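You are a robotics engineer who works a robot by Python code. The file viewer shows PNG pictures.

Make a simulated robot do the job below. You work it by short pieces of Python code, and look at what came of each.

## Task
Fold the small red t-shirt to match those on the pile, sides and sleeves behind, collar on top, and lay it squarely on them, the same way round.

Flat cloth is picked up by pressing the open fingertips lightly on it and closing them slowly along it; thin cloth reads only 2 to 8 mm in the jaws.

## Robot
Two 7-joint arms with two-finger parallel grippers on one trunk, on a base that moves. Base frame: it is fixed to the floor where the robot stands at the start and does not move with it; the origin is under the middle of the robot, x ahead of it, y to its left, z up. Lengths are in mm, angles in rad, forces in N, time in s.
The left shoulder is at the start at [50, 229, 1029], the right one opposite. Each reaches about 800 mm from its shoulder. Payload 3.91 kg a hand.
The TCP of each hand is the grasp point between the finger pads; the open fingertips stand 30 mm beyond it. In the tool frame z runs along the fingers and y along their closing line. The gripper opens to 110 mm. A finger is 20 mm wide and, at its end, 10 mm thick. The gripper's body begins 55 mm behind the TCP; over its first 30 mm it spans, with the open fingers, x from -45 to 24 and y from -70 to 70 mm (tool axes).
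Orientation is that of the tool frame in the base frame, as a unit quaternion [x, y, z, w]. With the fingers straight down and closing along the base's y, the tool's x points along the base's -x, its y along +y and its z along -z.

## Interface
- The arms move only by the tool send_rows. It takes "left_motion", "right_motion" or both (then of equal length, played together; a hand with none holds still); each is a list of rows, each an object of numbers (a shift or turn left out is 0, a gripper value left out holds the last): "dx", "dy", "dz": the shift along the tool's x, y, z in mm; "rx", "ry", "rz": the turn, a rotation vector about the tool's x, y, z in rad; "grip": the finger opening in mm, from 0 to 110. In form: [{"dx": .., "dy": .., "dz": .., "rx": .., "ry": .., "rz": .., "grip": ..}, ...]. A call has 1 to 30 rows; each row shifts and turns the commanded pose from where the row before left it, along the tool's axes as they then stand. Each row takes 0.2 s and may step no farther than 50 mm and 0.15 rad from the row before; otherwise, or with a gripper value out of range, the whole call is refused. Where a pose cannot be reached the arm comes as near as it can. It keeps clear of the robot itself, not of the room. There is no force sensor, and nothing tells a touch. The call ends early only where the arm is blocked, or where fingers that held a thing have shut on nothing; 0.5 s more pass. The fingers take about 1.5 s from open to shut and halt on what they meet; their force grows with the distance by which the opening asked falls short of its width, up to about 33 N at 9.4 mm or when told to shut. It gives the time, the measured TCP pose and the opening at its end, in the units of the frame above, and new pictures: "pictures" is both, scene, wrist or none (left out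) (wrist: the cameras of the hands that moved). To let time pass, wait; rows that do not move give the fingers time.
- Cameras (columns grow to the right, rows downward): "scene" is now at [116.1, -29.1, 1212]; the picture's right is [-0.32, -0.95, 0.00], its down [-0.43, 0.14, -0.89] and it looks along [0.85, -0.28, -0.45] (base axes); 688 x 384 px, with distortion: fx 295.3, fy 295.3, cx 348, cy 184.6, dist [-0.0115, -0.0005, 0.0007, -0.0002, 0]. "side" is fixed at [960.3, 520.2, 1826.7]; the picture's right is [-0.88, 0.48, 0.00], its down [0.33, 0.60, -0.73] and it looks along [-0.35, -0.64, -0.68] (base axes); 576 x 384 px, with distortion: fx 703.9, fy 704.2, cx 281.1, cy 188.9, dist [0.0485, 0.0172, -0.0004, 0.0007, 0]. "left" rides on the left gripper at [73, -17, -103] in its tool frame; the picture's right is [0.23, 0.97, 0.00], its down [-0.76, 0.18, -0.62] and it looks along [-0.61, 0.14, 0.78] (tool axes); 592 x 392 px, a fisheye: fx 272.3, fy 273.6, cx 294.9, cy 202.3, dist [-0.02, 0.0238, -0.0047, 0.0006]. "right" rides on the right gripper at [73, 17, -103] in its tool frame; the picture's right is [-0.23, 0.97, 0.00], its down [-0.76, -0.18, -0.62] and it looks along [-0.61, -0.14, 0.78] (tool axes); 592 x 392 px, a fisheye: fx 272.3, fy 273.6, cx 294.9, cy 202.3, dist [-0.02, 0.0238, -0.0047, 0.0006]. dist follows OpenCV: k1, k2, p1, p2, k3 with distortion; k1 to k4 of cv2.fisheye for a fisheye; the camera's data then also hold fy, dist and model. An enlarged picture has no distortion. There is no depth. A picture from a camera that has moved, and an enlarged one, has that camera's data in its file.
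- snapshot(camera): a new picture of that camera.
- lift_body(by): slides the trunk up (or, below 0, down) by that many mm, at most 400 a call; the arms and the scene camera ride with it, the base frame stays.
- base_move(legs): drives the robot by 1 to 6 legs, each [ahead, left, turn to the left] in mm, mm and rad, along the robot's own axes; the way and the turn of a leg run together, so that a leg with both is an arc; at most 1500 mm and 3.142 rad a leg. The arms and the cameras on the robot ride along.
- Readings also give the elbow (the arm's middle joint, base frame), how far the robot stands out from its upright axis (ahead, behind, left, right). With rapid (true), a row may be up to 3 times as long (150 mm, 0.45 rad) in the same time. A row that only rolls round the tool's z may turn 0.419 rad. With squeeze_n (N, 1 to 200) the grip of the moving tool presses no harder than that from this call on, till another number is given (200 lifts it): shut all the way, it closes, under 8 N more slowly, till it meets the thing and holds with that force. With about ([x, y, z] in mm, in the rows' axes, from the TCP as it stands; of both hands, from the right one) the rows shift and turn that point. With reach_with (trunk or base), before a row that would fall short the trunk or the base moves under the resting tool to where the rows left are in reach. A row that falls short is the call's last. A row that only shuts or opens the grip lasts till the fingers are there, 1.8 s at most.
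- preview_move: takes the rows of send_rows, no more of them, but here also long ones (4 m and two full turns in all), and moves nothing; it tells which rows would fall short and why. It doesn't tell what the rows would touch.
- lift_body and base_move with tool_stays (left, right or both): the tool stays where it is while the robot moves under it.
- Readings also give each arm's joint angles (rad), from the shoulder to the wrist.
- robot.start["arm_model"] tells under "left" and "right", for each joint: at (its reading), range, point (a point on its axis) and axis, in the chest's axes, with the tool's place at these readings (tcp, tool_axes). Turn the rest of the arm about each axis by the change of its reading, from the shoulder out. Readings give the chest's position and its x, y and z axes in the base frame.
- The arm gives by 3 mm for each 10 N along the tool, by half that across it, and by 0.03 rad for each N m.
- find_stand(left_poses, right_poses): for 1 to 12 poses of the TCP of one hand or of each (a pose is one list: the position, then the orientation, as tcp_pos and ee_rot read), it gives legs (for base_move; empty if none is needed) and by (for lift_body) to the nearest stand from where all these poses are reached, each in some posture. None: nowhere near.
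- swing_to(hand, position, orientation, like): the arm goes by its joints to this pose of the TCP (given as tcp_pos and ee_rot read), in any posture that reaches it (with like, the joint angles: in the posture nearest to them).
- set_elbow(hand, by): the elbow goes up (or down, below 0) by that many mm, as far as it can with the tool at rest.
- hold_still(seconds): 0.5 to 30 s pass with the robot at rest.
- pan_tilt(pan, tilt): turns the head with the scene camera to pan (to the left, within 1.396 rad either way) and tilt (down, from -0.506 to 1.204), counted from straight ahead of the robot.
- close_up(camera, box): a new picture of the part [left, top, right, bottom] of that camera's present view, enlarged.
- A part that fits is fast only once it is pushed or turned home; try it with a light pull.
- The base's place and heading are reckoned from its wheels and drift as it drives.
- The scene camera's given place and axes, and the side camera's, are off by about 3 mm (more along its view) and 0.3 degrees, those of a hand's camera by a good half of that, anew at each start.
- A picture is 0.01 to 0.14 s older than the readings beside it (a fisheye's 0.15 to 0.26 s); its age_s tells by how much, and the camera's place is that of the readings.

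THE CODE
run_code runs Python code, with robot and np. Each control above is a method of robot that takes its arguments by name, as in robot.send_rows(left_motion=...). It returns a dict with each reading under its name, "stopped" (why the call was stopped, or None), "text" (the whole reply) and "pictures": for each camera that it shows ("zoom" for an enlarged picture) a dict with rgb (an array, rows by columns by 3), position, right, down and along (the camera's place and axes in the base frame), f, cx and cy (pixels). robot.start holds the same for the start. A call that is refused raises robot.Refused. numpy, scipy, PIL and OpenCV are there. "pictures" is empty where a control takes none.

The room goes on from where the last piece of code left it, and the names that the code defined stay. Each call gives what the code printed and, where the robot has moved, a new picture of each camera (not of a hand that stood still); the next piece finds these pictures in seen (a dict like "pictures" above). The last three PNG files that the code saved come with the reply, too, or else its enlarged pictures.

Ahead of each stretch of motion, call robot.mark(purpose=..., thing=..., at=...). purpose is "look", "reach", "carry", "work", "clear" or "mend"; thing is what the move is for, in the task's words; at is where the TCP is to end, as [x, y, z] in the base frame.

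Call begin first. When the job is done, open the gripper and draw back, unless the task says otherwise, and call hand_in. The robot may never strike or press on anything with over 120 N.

Request:
begin()

```text
The code runs in /workdir/runs/start0.
time: 0.0
left_tcp_pos: [353.2, 31.2, 1139.1]
left_ee_rot: [-0.003, 1.0, 0.001, 0.0]
left_opening: 110.0
left_joint angles: [2.498, 0.295, -1.768, 1.518, 2.443, -1.723, 1.208]
left_elbow: [235.0, 301.2, 1268.9]
right_tcp_pos: [368.4, -384.6, 1134.2]
right_ee_rot: [0.001, 1.0, -0.001, -0.003]
right_opening: 110.0
right_joint angles: [-0.14, 2.253, 0.536, 1.56, -0.866, 1.859, -2.806]
right_elbow: [95.0, -463.0, 1227.9]
trunk travel left (down, up): [-249.0, 254.0]
robot x, y, heading: [0.7, 0.2, 0.002]
stands out: [410.0, 300.0, 360.0, 530.0]
chest position: [-0.1, 0.0, 1029.1]
chest axes: [[1.0, 0.0, 0.0], [0.0, 1.0, 0.0], [0.0, 0.0, 1.0]]
head pan, tilt: [-0.323, 0.469]
at 0 s; pictures: scene, right, left, side
```

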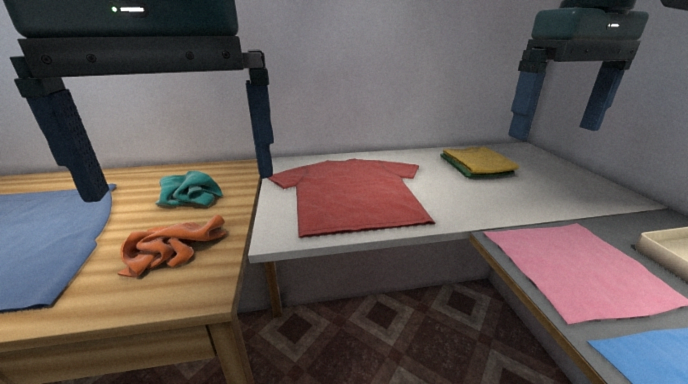

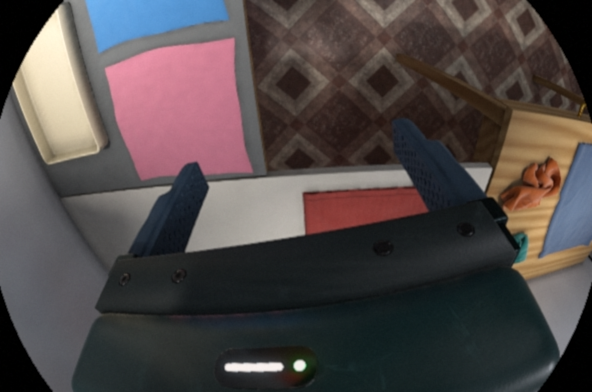

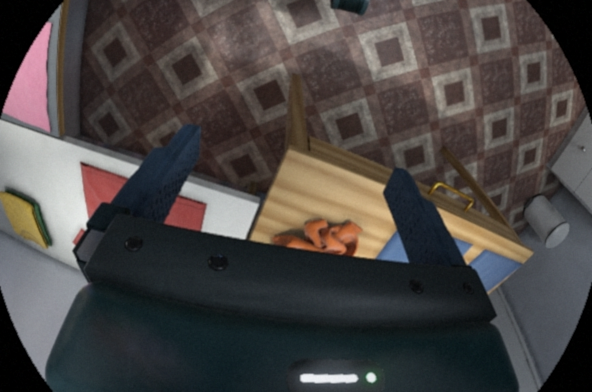

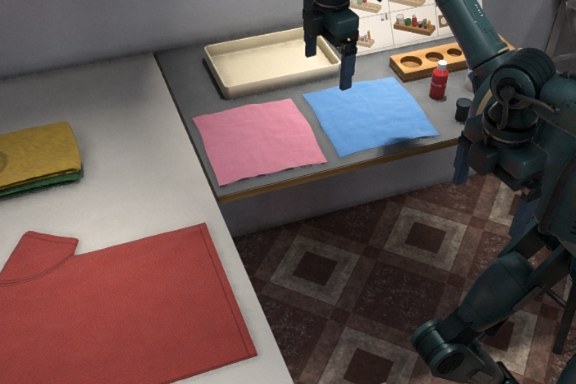

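```python
import json
print(robot.start.keys())
for k,v in robot.start['pictures'].items():
    print(k,{a:b for a,b in v.items() if a!='rgb'})
print(robot.start['arm_model'])
from PIL import Image
a=robot.close_up(camera='scene',box=[260,130,450,250]); Image.fromarray(a['pictures']['zoom']['rgb']).save('a.png')
b=robot.close_up(camera='scene',box=[425,130,535,195]); Image.fromarray(b['pictures']['zoom']['rgb']).save('b.png')
c=robot.close_up(camera='side',box=[0,100,144,220]); Image.fromarray(c['pictures']['zoom']['rgb']).save('c.png')
print(a['text'])
```

```text
dict_keys(['stopped', 'text', 'time', 'left_tcp_pos', 'left_ee_rot', 'left_opening', 'left_joint angles', 'left_elbow', 'right_tcp_pos', 'right_ee_rot', 'right_opening', 'right_joint angles', 'right_elbow', 'trunk travel left (down, up)', 'robot x, y, heading', 'stands out', 'chest position', 'chest axes', 'head pan, tilt', 'pictures', 'arm_model'])
scene {'position': array([ 116.1,  -29.1, 1212. ]), 'right': array([-0.3181, -0.9481,  0.    ]), 'down': array([-0.4294,  0.1441, -0.8915]), 'along': array([ 0.8452, -0.2836, -0.453 ]), 'f': 295.3, 'cx': 348.0, 'cy': 184.6, 'fy': 295.3, 'dist': array([-0.0115, -0.0005,  0.0007, -0.0002,  0.    ]), 'model': 'radial', 'age_s': 0.046}
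right {'position': array([ 296.1, -368.3, 1238. ]), 'right': array([ 0.2287,  0.9735, -0.0039]), 'down': array([ 0.7649, -0.1772,  0.6194]), 'along': array([ 0.6022, -0.1447, -0.7851]), 'f': 272.3, 'cx': 294.9, 'cy': 202.3, 'fy': 273.6, 'dist': array([-0.02  ,  0.0238, -0.0047,  0.0006]), 'model': 'fisheye', 'age_s': 0.191}
left {'position': array([ 280.7,   12.4, 1241.7]), 'right': array([-2.343e-01,  9.722e-01,  7.000e-04]), 'down': array([0.7605, 0.1827, 0.623 ]), 'along': array([ 0.6055,  0.1466, -0.7822]), 'f': 272.3, 'cx': 294.9, 'cy': 202.3, 'fy': 273.6, 'dist': array([-0.02  ,  0.0238, -0.0047,  0.0006]), 'model': 'fisheye', 'age_s': 0.21}
side {'position': array([ 960.3,  520.2, 1826.7]), 'right': array([-0.8772,  0.4801,  0.    ]), 'down': array([ 0.3277,  0.5988, -0.7308]), 'along': array([-0.3509, -0.6411, -0.6826]), 'f': 703.9, 'cx': 281.1, 'cy': 188.9, 'fy': 704.2, 'dist': array([ 0.0485,  0.0172, -0.0004,  0.0007,  0.    ]), 'model': 'radial', 'age_s': 0.051}
{'left': {'at': [2.49739, 0.29566, -1.76837, 1.51791, 2.44433, -1.72334, 1.20724], 'range': [[-1.15192, 2.96706], [-0.40143, 2.56563], [-2.56563, 2.56563], [0.03491, 2.51327], [-2.86234, 2.86234], [-2.00713, 2.00713], [-3.00197, 3.00197]], 'point': [[50.0, 164.6, 0.0], [50.0, 229.0, 0.0], [103.4, 256.1, 71.1], [234.7, 300.5, 239.3], [280.2, 218.9, 269.0], [353.3, 31.0, 299.7], [353.3, 31.0, 244.7]], 'axis': [[0.0, -1.0, 0.0], [-0.7996, 0.0, 0.6005], [-0.5745, -0.2913, -0.7649], [0.7497, 0.1878, -0.6345], [-0.3584, 0.9213, -0.1507], [-0.932, -0.3626, -0.0004], [0.0001, -0.0013, 1.0]], 'slides': [False, False, False, False, False, False, False], 'tcp': [353.3, 31.2, 109.7], 'tool_axes': [[-1.0, -0.0075, 0.0001], [-0.0075, 1.0, 0.0013], [-0.0001, 0.0013, -1.0]]}, 'right': {'at': [-0.14032, 2.25357, 0.53599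, 1.56085, -0.86621, 1.85825, -2.80684], 'range': [[-1.15192, 2.96706], [-0.40143, 2.56563], [-2.56563, 2.56563], [0.03491, 2.51327], [-2.86234, 2.86234], [-2.00713, 2.00713], [-3.00197, 3.00197]], 'point': [[50.0, -164.6, 0.0], [50.0, -229.0, 0.0], [58.2, -301.1, 58.1], [95.5, -463.1, 199.1], [184.2, -448.4, 238.3], [369.3, -384.3, 295.0], [369.0, -384.4, 240.0]], 'axis': [[0.0, -1.0, 0.0], [-0.9902, 0.0, 0.1398], [0.0882, -0.7758, 0.6248], [-0.4124, 0.5425, 0.7319], [0.9076, 0.3145, 0.2783], [-0.3274, 0.9449, 0.0001], [-0.0052, -0.0017, -1.0]], 'slides': [False, False, False, False, False, False, False], 'tcp': [368.3, -384.6, 105.0], 'tool_axes': [[-1.0, 0.0012, 0.0052], [0.0012, 1.0, -0.0017], [-0.0052, -0.0017, -1.0]]}}
3.18 times; it has an f, cx and cy of its own
at 0 s; pictures: a.png, b.png, c.png
```

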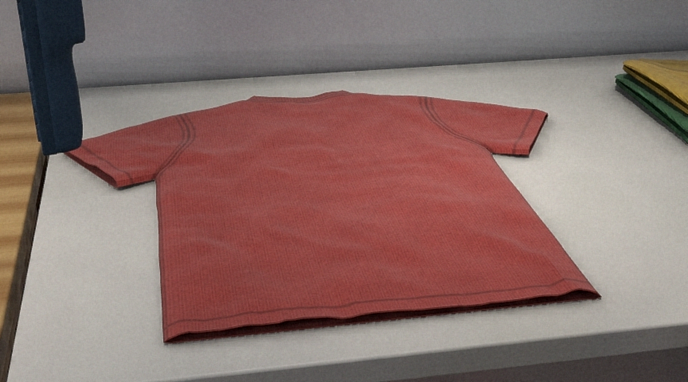

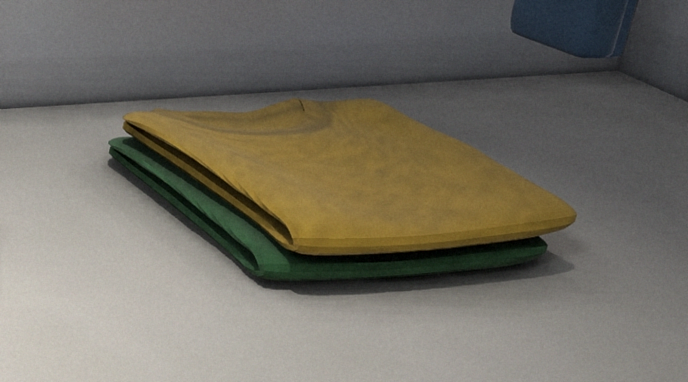

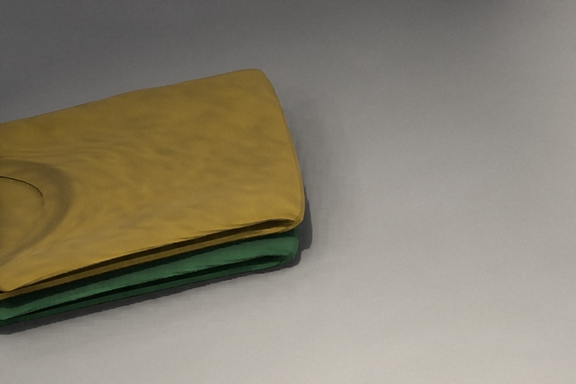

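```python
import cv2
from scipy.spatial.transform import Rotation as R
def ray(p,u,v):
    fx=p['f']; fy=p.get('fy',fx) or fx
    K=np.array([[fx,0,p['cx']],[0,fy,p['cy']],[0,0,1.]])
    pt=np.array([[[u,v]]],float)
    d=p.get('dist',None)
    if d is None: x,y=(u-p['cx'])/fx,(v-p['cy'])/fy
    elif p['model']=='fisheye': x,y=cv2.fisheye.undistortPoints(pt,K,np.array(d,float))[0,0]
    else: x,y=cv2.undistortPoints(pt,K,np.array(d,float))[0,0]
    r=x*np.array(p['right'])+y*np.array(p['down'])+np.array(p['along'])
    return np.array(p['position'],float), r/np.linalg.norm(r)
def onz(p,u,v,z):
    o,r=ray(p,u,v); return o+r*(z-o[2])/r[2]
def proj(p,P):
    P=np.atleast_2d(np.array(P,float))-np.array(p['position'])
    C=np.stack([P@np.array(p['right']),P@np.array(p['down']),P@np.array(p['along'])],1)
    fx=p['f']; fy=p.get('fy',fx) or fx
    K=np.array([[fx,0,p['cx']],[0,fy,p['cy']],[0,0,1.]])
    d=p.get('dist',None)
    if d is None: return np.stack([C[:,0]/C[:,2]*fx+p['cx'],C[:,1]/C[:,2]*fy+p['cy']],1)
    if p['model']=='fisheye':
        r=np.hypot(C[:,0],C[:,1]); th=np.arctan2(r,C[:,2]); td=th*(1+d[0]*th**2+d[1]*th**4+d[2]*th**6+d[3]*th**8)
        s=td/np.maximum(r,1e-9)
        return np.stack([C[:,0]*s*fx+p['cx'],C[:,1]*s*fy+p['cy']],1)
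    x=C[:,0]/C[:,2]; y=C[:,1]/C[:,2]; r2=x*x+y*y
    k=1+d[0]*r2+d[1]*r2*r2+d[4]*r2**3
    xd=x*k+2*d[2]*x*y+d[3]*(r2+2*x*x); yd=y*k+d[2]*(r2+2*y*y)+2*d[3]*x*y
    return np.stack([xd*fx+p['cx'],yd*fy+p['cy']],1)
def tri(*obs):
    A=np.zeros((3,3));b=np.zeros(3);L=[]
    for p,u,v in obs:
        o,r=ray(p,u,v);M=np.eye(3)-np.outer(r,r);A+=M;b+=M@o;L.append((o,M))
    X=np.linalg.solve(A,b); return X.round(1),[round(float(np.linalg.norm(M@(X-o))),1) for o,M in L]
za=a['pictures']['zoom'];zb=b['pictures']['zoom'];zc=c['pictures']['zoom']
print({k:v for k,v in za.items() if k!='rgb'})
S0=robot.start['pictures']
d=robot.close_up(camera='side',box=[0,200,276,384]); zd=d['pictures']['zoom']; Image.fromarray(zd['rgb']).save('d.png')
print(tri((za,600,297),(S0['side'],205,223)))
print(tri((za,164,343),(S0['side'],257,355)))
print(tri((za,548,113),(S0['side'],28,231)))
print(tri((za,528,156),(S0['side'],78,239)))
print(tri((zb,576,215),(zc,262,70)))
print(tri((zb,297,250),(zc,303,220)))
```

```text
{'position': array([ 116.1,  -29.1, 1212. ]), 'right': array([-0.3181, -0.9481,  0.    ]), 'down': array([-0.4294,  0.1441, -0.8915]), 'along': array([ 0.8452, -0.2836, -0.453 ]), 'f': 938.9, 'cx': 321.4, 'cy': 173.9, 'age_s': 0.046}
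(array([ 617.8, -425. ,  801.7]), [2.0, 2.0])
(array([667.5, -97.2, 801.4]), [2.2, 2.2])
(array([ 935.5, -567.7,  807. ]), [2.4, 2.4])
(array([ 855.7, -499.7,  803.5]), [4.5, 4.5])
(array([ 771.8, -839.7,  833.5]), [3.0, 3.0])
(array([ 793.4, -672.8,  827.8]), [3.9, 3.9])
at 0 s; pictures: d.png
```

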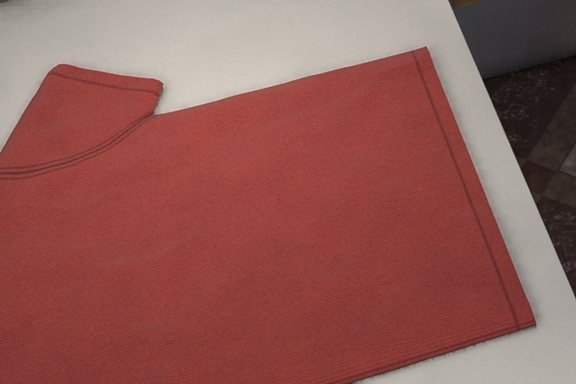

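```python
def ortho(p,z,x0=520,x1=1200,y0=-1050,y1=50,s=1.0,grid=50,name=None):
    xs=np.arange(x1,x0,-1/s); ys=np.arange(y1,y0,-1/s)
    X,Y=np.meshgrid(xs,ys,indexing='ij')
    P=np.stack([X.ravel(),Y.ravel(),np.full(X.size,z)],1)
    uv=proj(p,P).astype(np.float32)
    behind=((P-p['position'])@p['along'])<=0
    uv[behind]=-10
    im=cv2.remap(p['rgb'],uv[:,0].reshape(X.shape),uv[:,1].reshape(X.shape),cv2.INTER_CUBIC)
    im=np.ascontiguousarray(im)
    if grid:
        ov=im.copy()
        for x in range(int(np.ceil(x0/grid)*grid),int(x1),grid):
            r=int(round((x1-x)*s)); cv2.line(ov,(0,r),(im.shape[1],r),(255,255,255),1)
        for y in range(int(np.ceil(y0/grid)*grid),int(y1),grid):
            c=int(round((y1-y)*s)); cv2.line(ov,(c,0),(c,im.shape[0]),(255,255,255),1)
        im=cv2.addWeighted(ov,0.25,im,0.75,0)
        for x in range(int(np.ceil(x0/grid)*grid),int(x1),grid):
            r=int(round((x1-x)*s)); cv2.putText(im,str(x),(2,r-2),0,0.4,(0,255,255),1)
        for y in range(int(np.ceil(y0/grid)*grid),int(y1),grid):
            c=int(round((y1-y)*s)); cv2.putText(im,str(y),(c-15,12),0,0.35,(0,255,255),1)
    if name: Image.fromarray(im).save(name)
    return im
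ortho(za,802,name='a.png',y0=-700,y1=100,x1=1150,s=1.3)
ortho(S0['scene'],800,name='b.png',x0=300,x1=1300,y0=-1200,y1=200,s=0.8,grid=100)
ortho(S0['side'],800,name='c.png',x0=300,x1=1300,y0=-1200,y1=200,s=0.8,grid=100);
```

```text
at 0 s; pictures: a.png, b.png, c.png
```

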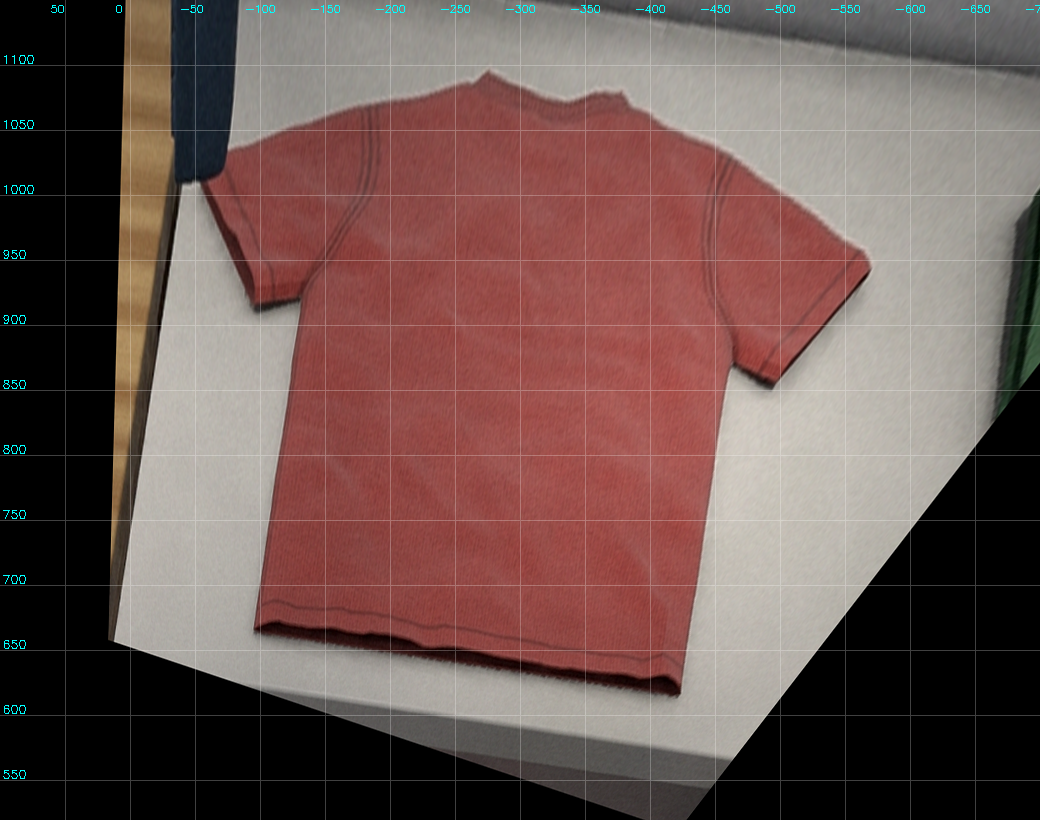

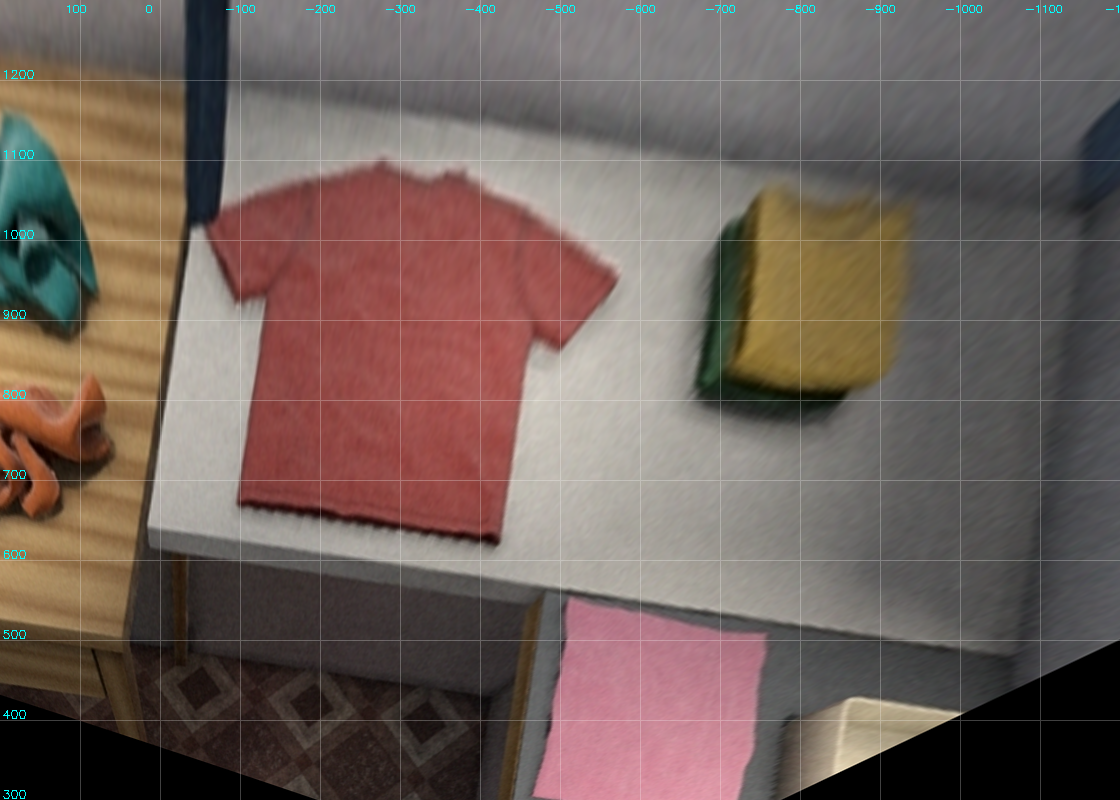

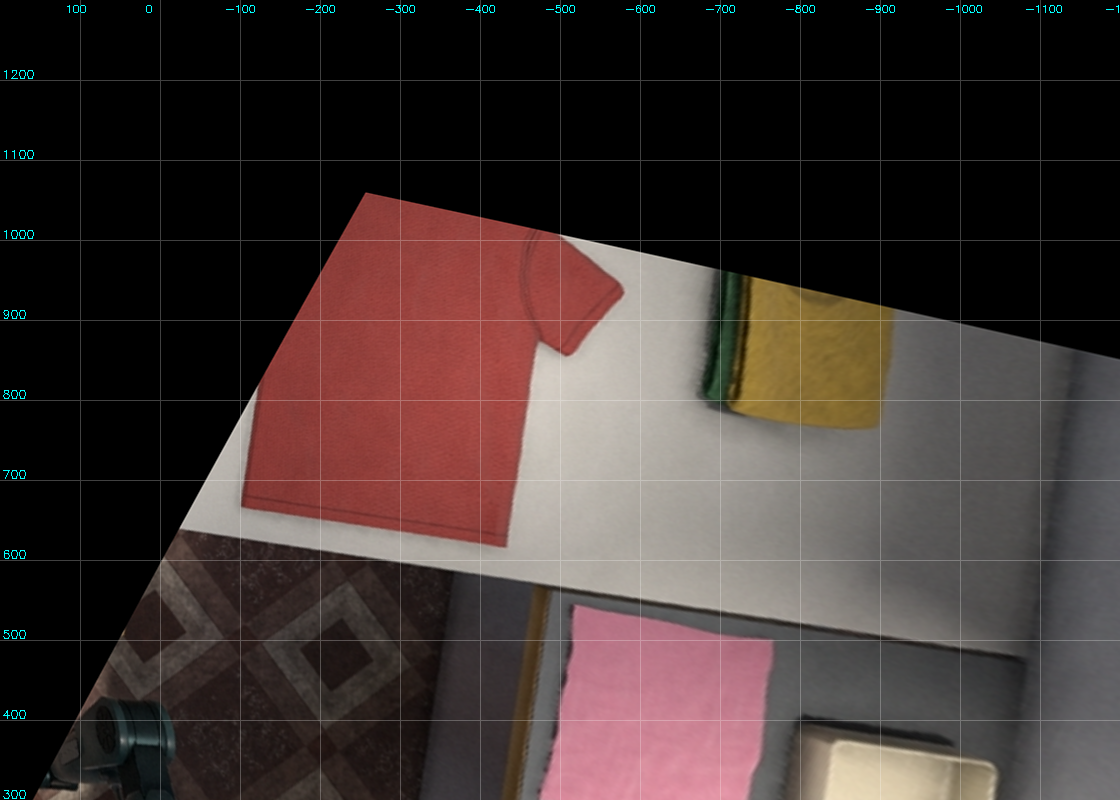

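```python
TH=np.radians(-8.5); H=np.array([642.,-262.]); U=np.array([np.cos(TH),np.sin(TH),0]); V=np.array([-np.sin(TH),np.cos(TH),0]); Z=np.array([0,0,1.])
def W(u,v,z): return np.array([H[0],H[1],0])+u*U+v*V+z*Z
def T(P): d=np.array(P,float)-np.array([H[0],H[1],0]); return np.array([d@U,d@V,d@Z]).round(1)
R0=R.from_quat([0,1,0,0])
def ori(yaw=0,pitch=0,roll=0):
    # yaw about z (table frame), pitch: fingers lean forward (+u after yaw), roll about forward axis
    return R.from_euler('z',TH+yaw)*R.from_euler('y',-pitch)*R.from_euler('x',roll)*R0
def pose(u,v,z,r): return list(W(u,v,z))+list(r.as_quat())
print(ori(0,0.5).apply([0,0,1]))
print('pile',T([771.8,-839.7,833.5]),T([793.4,-672.8,827.8]))
def fs(**k):
    try:
        r=robot.find_stand(**k); print(r['text'])
    except Exception as e: print('ERR',e)
for pt in (0,0.4,0.8):
    print('pitch',pt)
    fs(right_poses=[pose(400,-150,830,ori(0,pt))])
    fs(left_poses=[pose(400,150,830,ori(0,pt))])
    fs(left_poses=[pose(420,60,830,ori(0,pt))],right_poses=[pose(420,-60,830,ori(0,pt))])
    fs(right_poses=[pose(420,-470,870,ori(-0.6,pt))])
e=robot.close_up(camera='side',box=[376,200,576,384]); Image.fromarray(e['pictures']['zoom']['rgb']).save('a.png')
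```

```text
[ 0.47415946 -0.07086361 -0.87758256]
pile [ 213.8 -552.2  833.5] [ 210.5 -383.9  827.8]
pitch 0
legs: [[375.0, -225.0, 0.0], [0.0, 0.0, 0.524]]
by: 0.0
legs: [[375.0, -225.0, 0.0], [0.0, 0.0, -1.047]]
by: 0.0
legs: None
by: None
legs: None
by: None
pitch 0.4
legs: [[375.0, -225.0, 0.0], [0.0, 0.0, 0.262]]
by: 0.0
legs: [[375.0, -225.0, 0.0], [0.0, 0.0, -0.524]]
by: 0.0
legs: None
by: None
legs: [[375.0, -225.0, 0.0], [0.0, 0.0, 0.524]]
by: 0.0
pitch 0.8
legs: [[375.0, -225.0, 0.0]]
by: 0.0
legs: [[375.0, -225.0, 0.0], [0.0, 0.0, -0.262]]
by: 0.0
legs: [[375.0, -300.0, 0.0]]
by: -100.0
legs: [[375.0, -225.0, 0.0], [0.0, 0.0, 0.262]]
by: 0.0
at 0 s; pictures: scene, side, a.png
```

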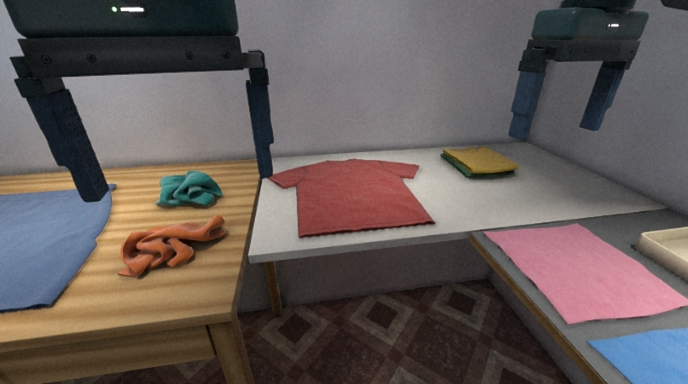

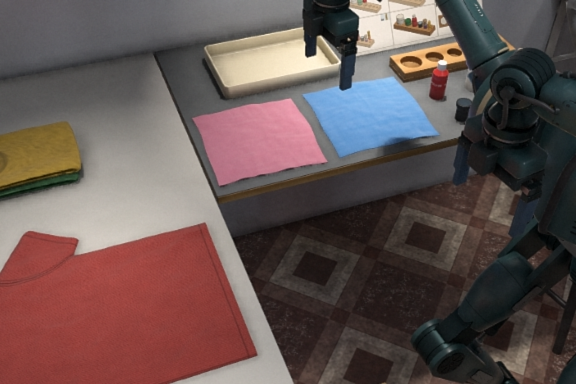

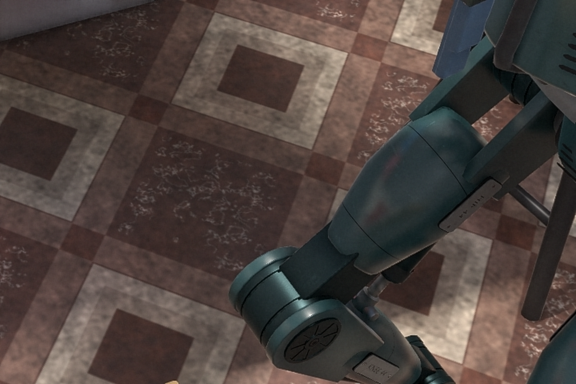

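```python
robot.mark(purpose='look',thing='floor and room in front of the table',at=[353,31,1139])
r=robot.pan_tilt(pan=-0.25,tilt=1.2)
print(r['text']); Sd=r['pictures']['scene']
Image.fromarray(Sd['rgb']).resize((1376,768),Image.LANCZOS).save('a.png')
print({k:v for k,v in Sd.items() if k!='rgb'})
```

```text
time: 1.5
left_tcp_pos: [353.2, 31.2, 1139.1]
left_ee_rot: [-0.003, 1.0, 0.001, 0.0]
left_opening: 110.0
left_joint angles: [2.498, 0.295, -1.768, 1.518, 2.443, -1.723, 1.208]
left_elbow: [235.0, 301.2, 1268.9]
right_tcp_pos: [368.3, -384.6, 1134.2]
right_ee_rot: [0.001, 1.0, -0.001, -0.003]
right_opening: 110.0
right_joint angles: [-0.14, 2.253, 0.536, 1.56, -0.866, 1.859, -2.806]
right_elbow: [95.0, -463.0, 1227.9]
trunk travel left (down, up): [-249.0, 254.0]
robot x, y, heading: [0.7, 0.2, 0.002]
stands out: [410.0, 300.0, 360.0, 530.0]
chest position: [-0.1, 0.0, 1029.1]
chest axes: [[1.0, 0.0, 0.0], [0.0, 1.0, 0.0], [0.0, 0.0, 1.0]]
head pan, tilt: [-0.251, 1.201]
{'position': array([  83.4,  -13.8, 1155.6]), 'right': array([-0.2485, -0.9686,  0.    ]), 'down': array([-0.9032,  0.2317, -0.3612]), 'along': array([ 0.3499, -0.0897, -0.9325]), 'f': 295.3, 'cx': 348.0, 'cy': 184.6, 'fy': 295.3, 'dist': array([-0.0115, -0.0005,  0.0007, -0.0002,  0.    ]), 'model': 'radial', 'age_s': 0.041}
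at 1 s; pictures: scene, side, a.png
```

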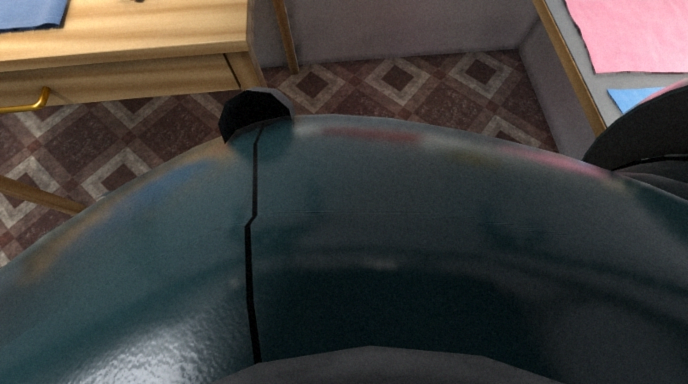

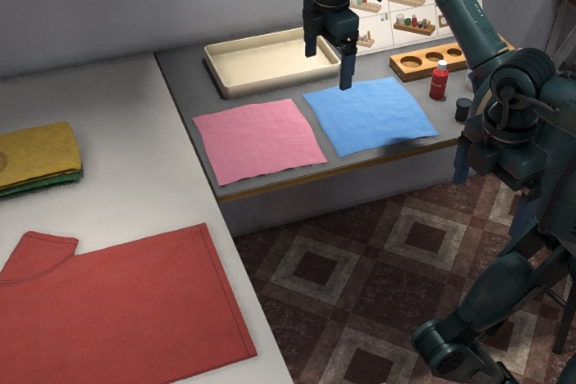

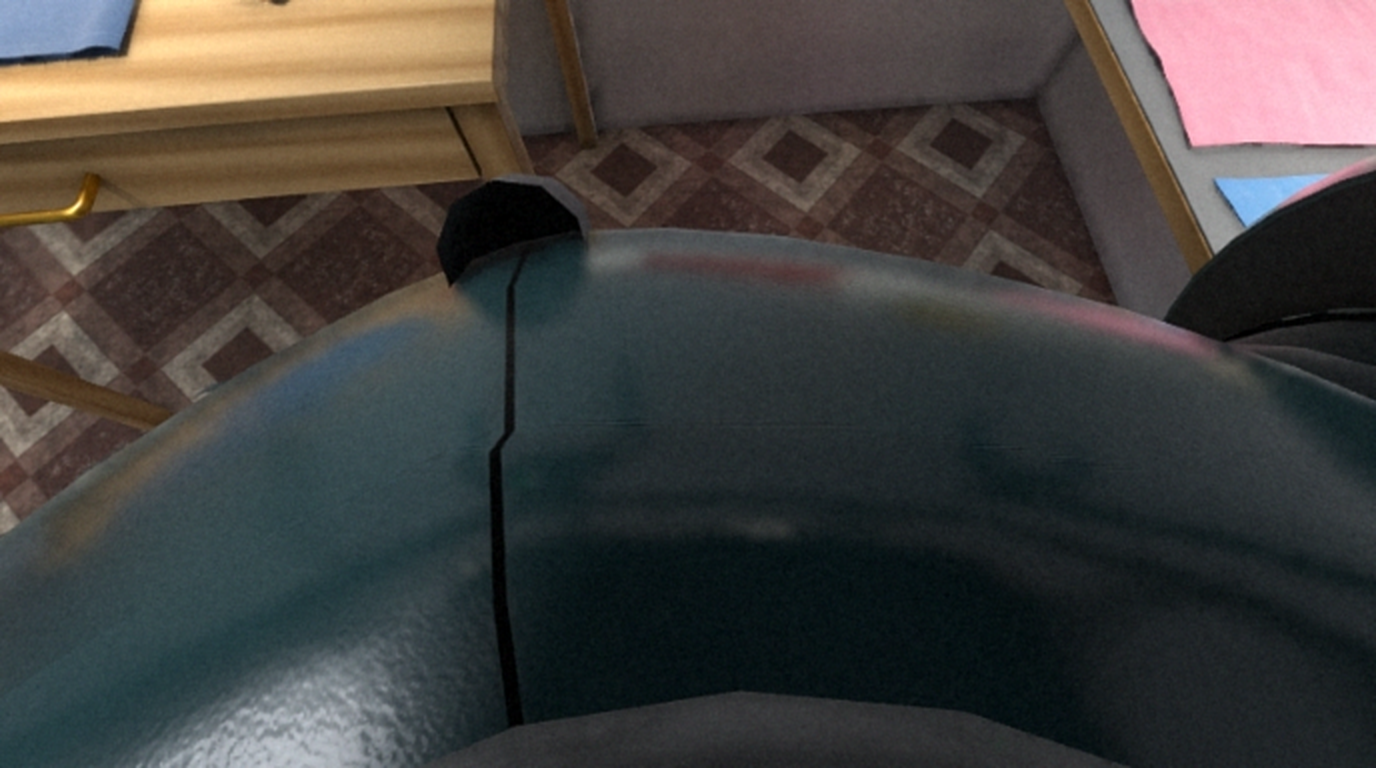

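```python
e=robot.close_up(camera='side',box=[396,60,576,384]); ze=e['pictures']['zoom']
im=(255*(ze['rgb']/255.)**0.55).astype(np.uint8).copy()
print(im.shape)
im=cv2.resize(im,None,fx=2.5,fy=2.5,interpolation=cv2.INTER_CUBIC)
for z in range(400,1101,100):
    for x in range(-100,301,100):
        q=proj(ze,[x,0,z])[0]*2.5
        cv2.circle(im,(int(q[0]),int(q[1])),3,(255,255,0),-1); cv2.putText(im,f'{x},{z}',(int(q[0])+3,int(q[1])),0,0.35,(255,255,0),1)
Image.fromarray(im).save('a.png')
# furniture
print('wood corner',tri((S0['scene'],237,313),(S0['left'],288,149),(Sd,247,40)))
print('counter corner',tri((S0['scene'],473,232),(S0['side'],218,197),(S0['right'],266,175)))
print('pink corner',tri((S0['scene'],568,323),(S0['side'],327,162),(S0['right'],234,39),(Sd,595,73)))
print('white corner',tri((S0['scene'],249,256),(S0['left'],260,197),(S0['right'],492,167)))
```

```text
(384, 576, 3)
wood corner (array([514.5,  48.7, 783.5]), [8.1, 7.0, 2.0])
counter corner (array([ 559.5, -488.9,  797.1]), [1.9, 0.7, 2.3])
pink corner (array([ 302.5, -466.6,  800.4]), [3.4, 3.6, 3.3, 4.0])
white corner (array([642.7,  17.5, 788.7]), [7.0, 8.1, 2.5])
at 1 s; pictures: a.png
```

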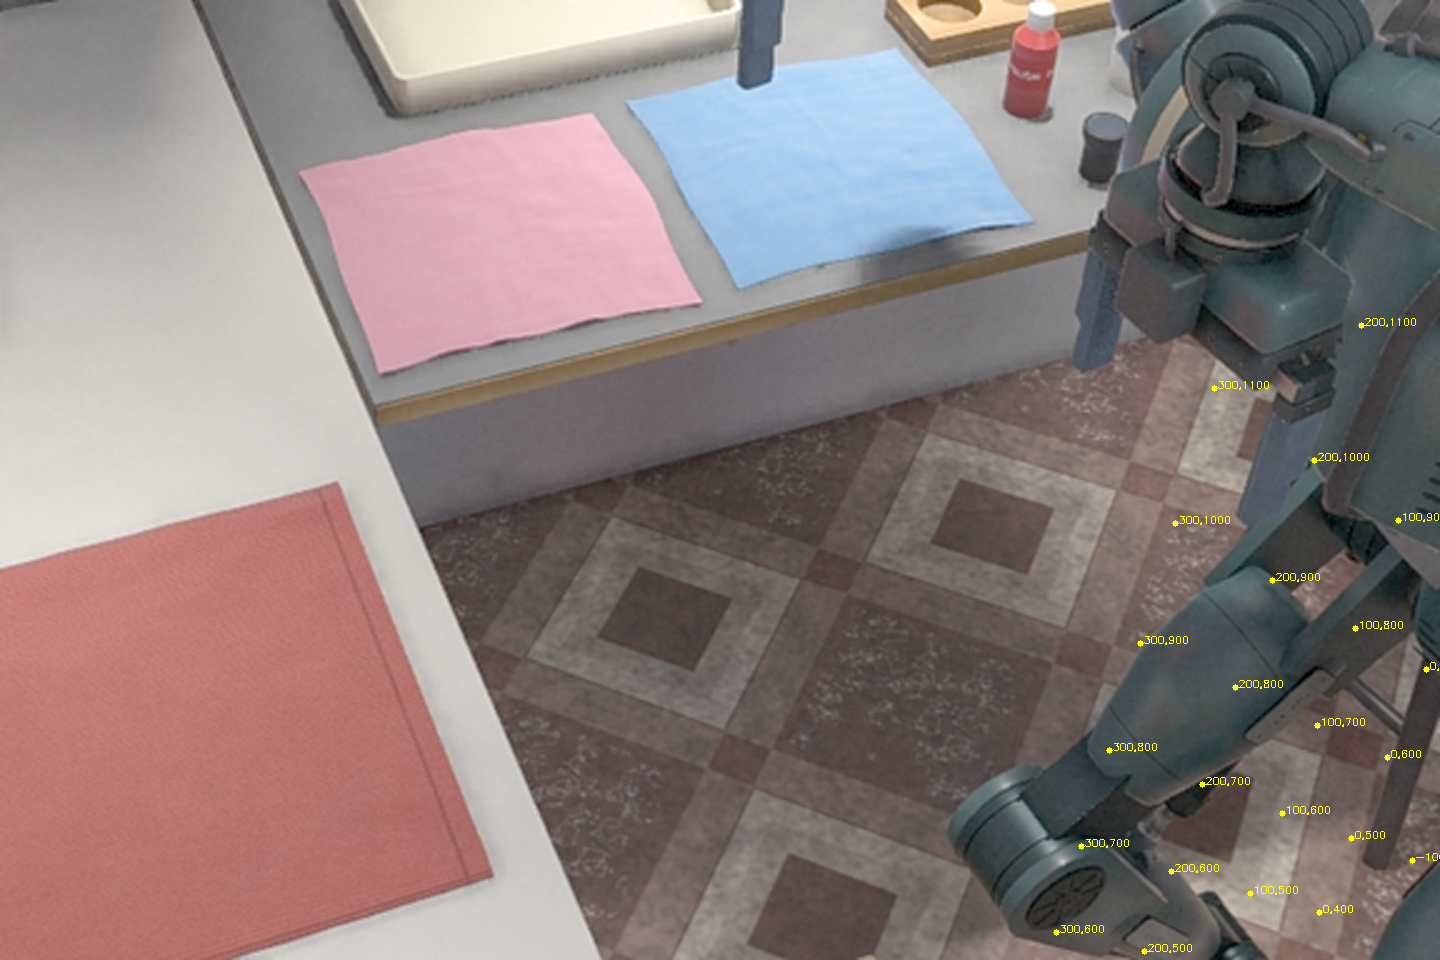

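```python
e=robot.close_up(camera='left',box=[290,0,410,80]); zl=e['pictures']['zoom']
Image.fromarray((255*(zl['rgb']/255.)**0.6).astype(np.uint8)).save('a.png')
e=robot.close_up(camera='left',box=[230,50,400,220]); zl2=e['pictures']['zoom']
Image.fromarray((255*(zl2['rgb']/255.)**0.7).astype(np.uint8)).save('b.png')
for y in (-80,-120,-160,-200,-240):
    out=[]
    for px in [(1065,897),(990,815)]:
        o,r=ray(ze,px[0]/2.5,px[1]/2.5); P=o+r*(y-o[1])/r[1]; Pm=P*[1,-1,1]
        out.append((P.round(0),proj(zl,Pm)[0].round(0)))
    print(y,out)
print(T(onz(S0['left'],297,75,0)))
```

```text
-80 [(array([200., -80., 462.]), array([169.,  99.])), (array([300., -80., 635.]), array([144., 328.]))]
-120 [(array([ 149., -120.,  371.]), array([240.,  27.])), (array([ 256., -120.,  555.]), array([226., 242.]))]
-160 [(array([  99., -160.,  280.]), array([301., -35.])), (array([ 212., -160.,  476.]), array([296., 168.]))]
-200 [(array([  48., -200.,  189.]), array([354., -89.])), (array([ 168., -200.,  396.]), array([357., 104.]))]
-240 [(array([  -3., -240.,   98.]), array([ 401., -136.])), (array([ 124., -240.,  317.]), array([410.,  48.]))]
[-161.6  325.     0. ]
at 1 s; pictures: a.png, b.png
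```

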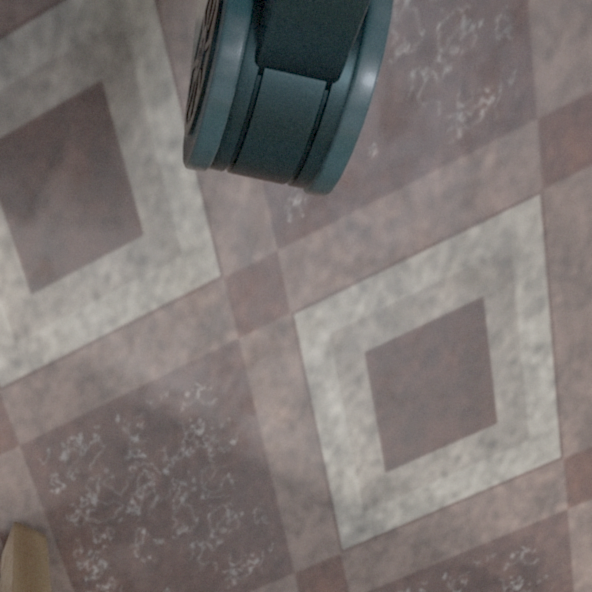

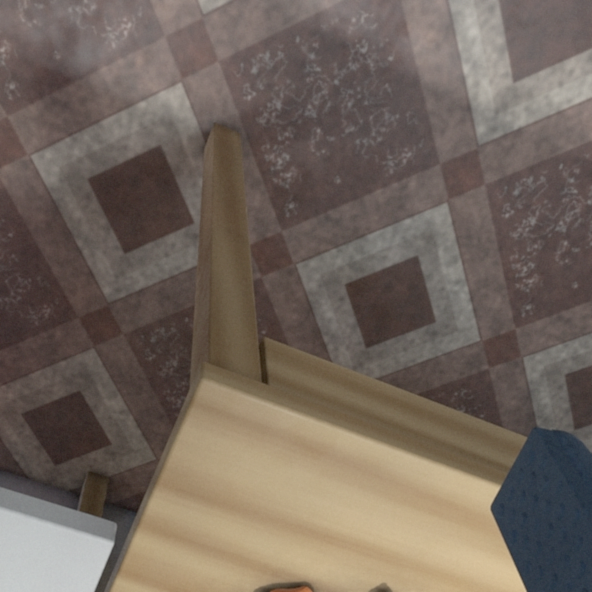

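```python
def orthoT(p,z,u0=-80,u1=520,v0=-620,v1=320,s=1.2,grid=50,name=None,gamma=1.0):
    us=np.arange(u1,u0,-1/s); vs=np.arange(v1,v0,-1/s)
    A,B=np.meshgrid(us,vs,indexing='ij')
    P=np.array([H[0],H[1],z])+A.ravel()[:,None]*U+B.ravel()[:,None]*V
    uv=proj(p,P).astype(np.float32)
    uv[((P-p['position'])@p['along'])<=0]=-10
    im=np.ascontiguousarray(cv2.remap(p['rgb'],uv[:,0].reshape(A.shape),uv[:,1].reshape(A.shape),cv2.INTER_CUBIC))
    im=(255*(im/255.)**gamma).astype(np.uint8)
    if grid:
        ov=im.copy()
        ur=range(int(np.ceil(u0/grid)*grid),int(u1),grid); vr=range(int(np.ceil(v0/grid)*grid),int(v1),grid)
        for x in ur: r=int(round((u1-x)*s)); cv2.line(ov,(0,r),(im.shape[1],r),(255,255,255),1)
        for y in vr: c=int(round((v1-y)*s)); cv2.line(ov,(c,0),(c,im.shape[0]),(255,255,255),1)
        im=cv2.addWeighted(ov,0.25,im,0.75,0)
        for x in ur: cv2.putText(im,str(x),(2,int(round((u1-x)*s))-2),0,0.4,(0,255,255),1)
        for y in vr: cv2.putText(im,str(y),(int(round((v1-y)*s))-15,12),0,0.38,(0,255,255),1)
    if name: Image.fromarray(im).save(name)
    return im
i1=orthoT(zb,830,u0=150,u1=500,v0=-620,v1=-320,s=2,gamma=0.7); i2=orthoT(zc,830,u0=150,u1=500,v0=-620,v1=-320,s=2,gamma=0.7)
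Image.fromarray(np.hstack([i1,i2])).save('a.png')
AM=robot.start['arm_model']
def fk(h,q,full=False):
    m=AM[h]; Rm=np.eye(3); t=np.zeros(3); ax=[];pt=[]
    for i in range(7):
        a=np.array(m['axis'][i]);a=a/np.linalg.norm(a); p=np.array(m['point'][i])
        ax.append(Rm@a); pt.append(Rm@p+t)
        Ri=R.from_rotvec(a*(q[i]-m['at'][i])).as_matrix()
        t=Rm@(p-Ri@p)+t; Rm=Rm@Ri
    P=Rm@np.array(m['tcp'])+t; Rt=Rm@np.array(m['tool_axes']).T
    return (P,Rt,np.array(ax),np.array(pt)) if full else (P,Rt)
def ik(h,P,Rt,q0,it=60):
    q=np.array(q0,float); rg=np.array(AM[h]['range'])
    for k in range(it):
        p,r,ax,pt=fk(h,q,True)
        e=np.r_[P-p,200*R.from_matrix(Rt@r.T).as_rotvec()]
        if np.linalg.norm(e)<0.3: break
        J=np.vstack([np.cross(ax,p-pt).T,200*ax.T])
        dq=J.T@np.linalg.solve(J@J.T+100*np.eye(6),e)
        lim=((q<=rg[:,0]+0.031)&(dq<0))|((q>=rg[:,1]-0.031)&(dq>0))
        if lim.any():
            J[:,lim]=0; dq=J.T@np.linalg.solve(J@J.T+100*np.eye(6),e)
        dq*=min(1,0.3/max(abs(dq).max(),1e-9))
        q=np.clip(q+dq,rg[:,0]+0.03,rg[:,1]-0.03)
    return q,np.linalg.norm(e),pt
def chestpose(P,r,stand):
    bu,bv,hd,zc=stand; Rb=R.from_euler('z',TH+hd)
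    return Rb.inv().apply(np.array(P)-W(bu,bv,zc)),(Rb.inv()*r).as_matrix()
def trypath(h,poses,stand,q0=None,n=6):
    q=np.array(AM[h]['at'] if q0 is None else q0); p0,r0=fk(h,q)
    for (u,v,z,r) in poses:
        P,Rt=chestpose(W(u,v,z),r,stand)
        rv=R.from_matrix(Rt@r0.T).as_rotvec()
        for k in range(1,n+1):
            q,e,pt=ik(h,p0+(P-p0)*k/n,R.from_rotvec(rv*k/n).as_matrix()@r0,q)
        p0,r0=P,Rt
        print(h,(u,v,z),'err %.0f'%e,'q',q.round(2),'elb',pt[3].round(0),'wr',pt[5].round(0),'d %.0f'%np.linalg.norm(pt[5]-pt[1]))
    return q
st=(-235,5,0,1029)
print(ori(0,0,0.5).apply([0,0,1]))
trypath('right',[(325,-215,830,ori(0,0.3,0)),(325,-85,960,ori(0,0.4,0)),(325,50,840,ori(0,0.6,0))],st)
trypath('left',[(45,-135,830,ori(0,0,0)),(45,-85,890,ori(0,0,-0.3)),(45,-35,840,ori(0,0,-0.6))],st)
trypath('left',[(325,-215,830,ori(0,0.6,0)),(325,-85,960,ori(0,0.4,-0.3)),(325,50,840,ori(0,0.3,-0.6))],st)
trypath('right',[(45,-135,830,ori(0,0,0.3)),(45,-85,890,ori(0,0,0)),(45,-35,840,ori(0,0,-0.3))],st);
```

```text
[ 0.07086361  0.47415946 -0.87758256]
right (325, -215, 830) err 0 q [-1.11  2.54  0.82  1.6  -1.42  0.92 -2.25] elb [ 291. -394.  106.] wr [ 504. -220.  -17.] d 454
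right (325, -85, 960) err 42 q [-1.12  2.54  1.3   1.72 -1.58  1.18 -2.03] elb [ 292. -390.  110.] wr [ 457. -139.  100.] d 429
right (325, 50, 840) err 150 q [-1.12  2.54  1.05  1.94 -1.87  0.67 -1.74] elb [ 293. -392.  105.] wr [ 392. -131.   -8.] d 355
left (45, -135, 830) err 0 q [ 2.17 -0.33 -2.01  1.69  2.18 -0.96  1.69] elb [293. 112. 155.] wr [ 280. -140.   -9.] d 435
left (45, -85, 890) err 0 q [ 2.28  0.05 -1.98  2.05  2.08 -0.7   1.72] elb [292. 225. 195.] wr [280. -34.  43.] d 352
left (45, -35, 840) err 0 q [ 2.24  0.21 -2.29  2.31  1.31 -0.21  2.21] elb [298. 280. 179.] wr [280.  67. -32.] d 283
left (325, -215, 830) err 52 q [ 1.4  -0.37 -1.47  0.81  0.78 -1.36  1.31] elb [332.  98. -10.] wr [ 460. -171.  -50.] d 575
left (325, -85, 960) err 0 q [ 1.52  0.02 -1.16  1.23  1.15 -1.5   1.07] elb [360. 217.  -7.] wr [489. -34.  98.] d 521
left (325, 50, 840) err 0 q [ 1.12  0.49 -1.02  1.51  1.34 -1.21  0.75] elb [ 308.  359. -113.] wr [514. 152. -39.] d 472
right (45, -135, 830) err 2 q [-0.66  2.52  0.49  2.48 -1.25  0.5  -1.87] elb [ 222. -403.  192.] wr [ 282. -196.  -18.] d 235
right (45, -85, 890) err 4 q [-1.12  2.54  1.44  2.35 -1.31  1.42 -1.44] elb [ 292. -390.  111.] wr [280. -95.  52.] d 271
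right (45, -35, 840) err 89 q [-1.12  2.54  1.22  2.37 -1.36  1.26 -1.47] elb [ 292. -390.  109.] wr [ 284. -103.   20.] d 266
at 1 s; pictures: a.png
```

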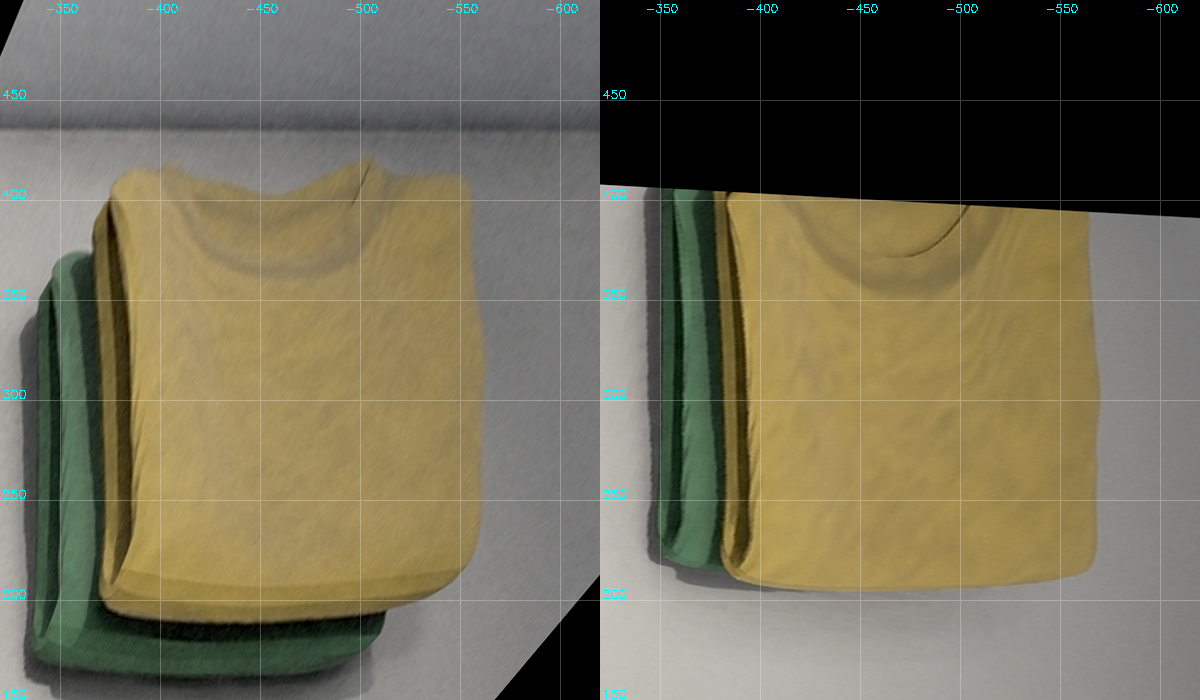

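```python
robot.mark(purpose='reach',thing='small red t-shirt',at=[763,-240,1139])
robot.pan_tilt(pan=0,tilt=0.65)
r=robot.base_move(legs=[[221,-176,-0.150],[200,0,0]])
print(r['stopped']); print(r['text'])
x,y,hd=r['robot x, y, heading']; print(T([x,y,0]),hd-TH)
```

```text
None
time: 6.5
left_tcp_pos: [770.8, -250.0, 1138.8]
left_ee_rot: [0.071, 0.997, 0.001, 0.0]
left_opening: 110.0
left_joint angles: [2.498, 0.295, -1.768, 1.518, 2.443, -1.723, 1.208]
left_elbow: [693.9, 34.1, 1269.0]
right_tcp_pos: [723.2, -663.4, 1134.0]
right_ee_rot: [0.076, 0.997, -0.001, -0.003]
right_opening: 110.0
right_joint angles: [-0.14, 2.253, 0.536, 1.56, -0.866, 1.859, -2.806]
right_elbow: [441.0, -700.1, 1228.1]
trunk travel left (down, up): [-249.0, 254.0]
robot x, y, heading: [415.2, -227.8, -0.154]
stands out: [410.0, 300.0, 360.0, 530.0]
chest position: [416.8, -227.9, 1029.4]
chest axes: [[0.9886, -0.1503, -0.0003], [0.1503, 0.9886, 0.0], [0.0003, -0.0001, 1.0]]
head pan, tilt: [-0.002, 0.648]
[-229.4    0.3    0. ] -0.005647013580481974
at 7 s; pictures: scene, right, left, side
```

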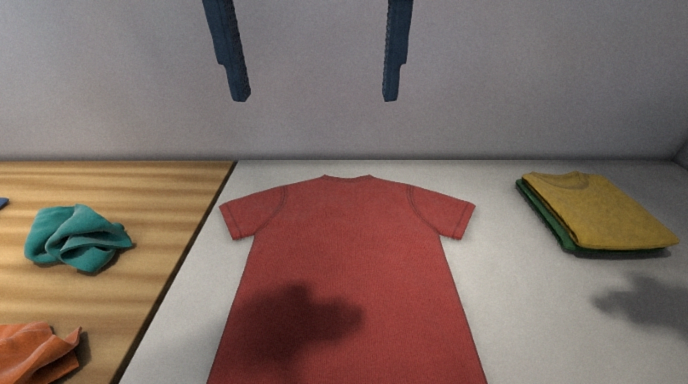

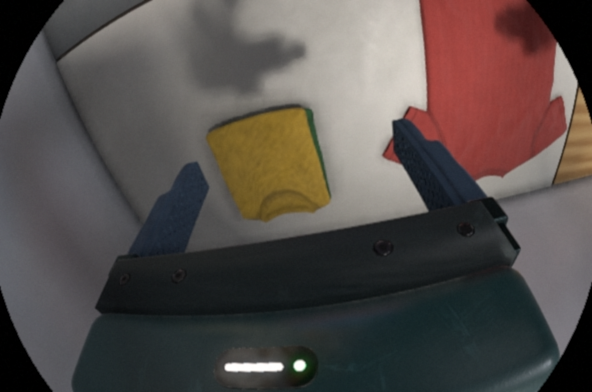

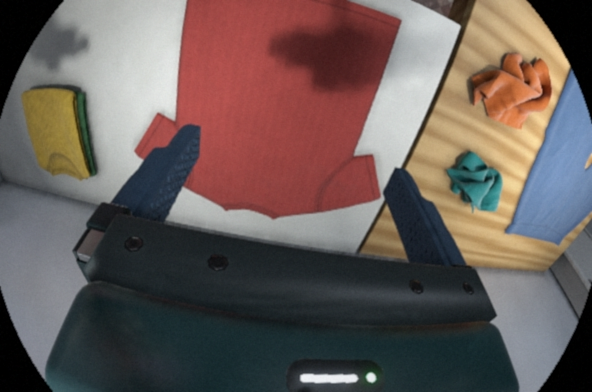

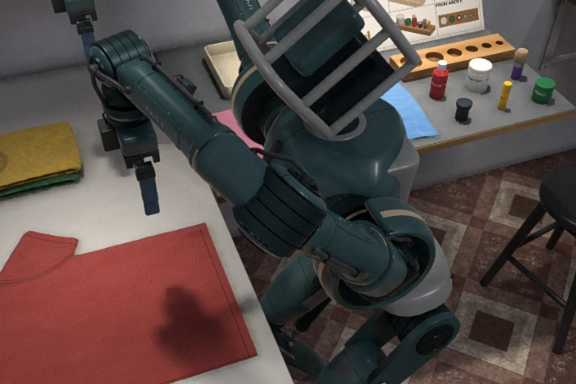

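```python
S1=dict(seen)
def zoom(cam,box): return robot.close_up(camera=cam,box=box)['pictures']['zoom']
z1=zoom('scene',[190,160,510,384])
i1=orthoT(z1,803,u0=-30,u1=480,v0=-300,v1=300,s=1.2)
i2=orthoT(S1['left'],803,u0=-30,u1=480,v0=-300,v1=300,s=1.2)
i3=orthoT(S1['right'],803,u0=-30,u1=480,v0=-300,v1=300,s=1.2)
i4=orthoT(S1['side'],803,u0=-30,u1=480,v0=-300,v1=300,s=1.2)
Image.fromarray(np.vstack([np.hstack([i1,i2]),np.hstack([i3,i4])])).save('a.png')
z2=zoom('right',[190,85,350,235])
Image.fromarray(np.hstack([orthoT(z2,830,u0=150,u1=500,v0=-620,v1=-320,s=2,gamma=0.7),orthoT(zoom('scene',[500,160,688,270]),830,u0=150,u1=500,v0=-620,v1=-320,s=2,gamma=0.7)])).save('b.png')
```

```text
at 7 s; pictures: a.png, b.png
```

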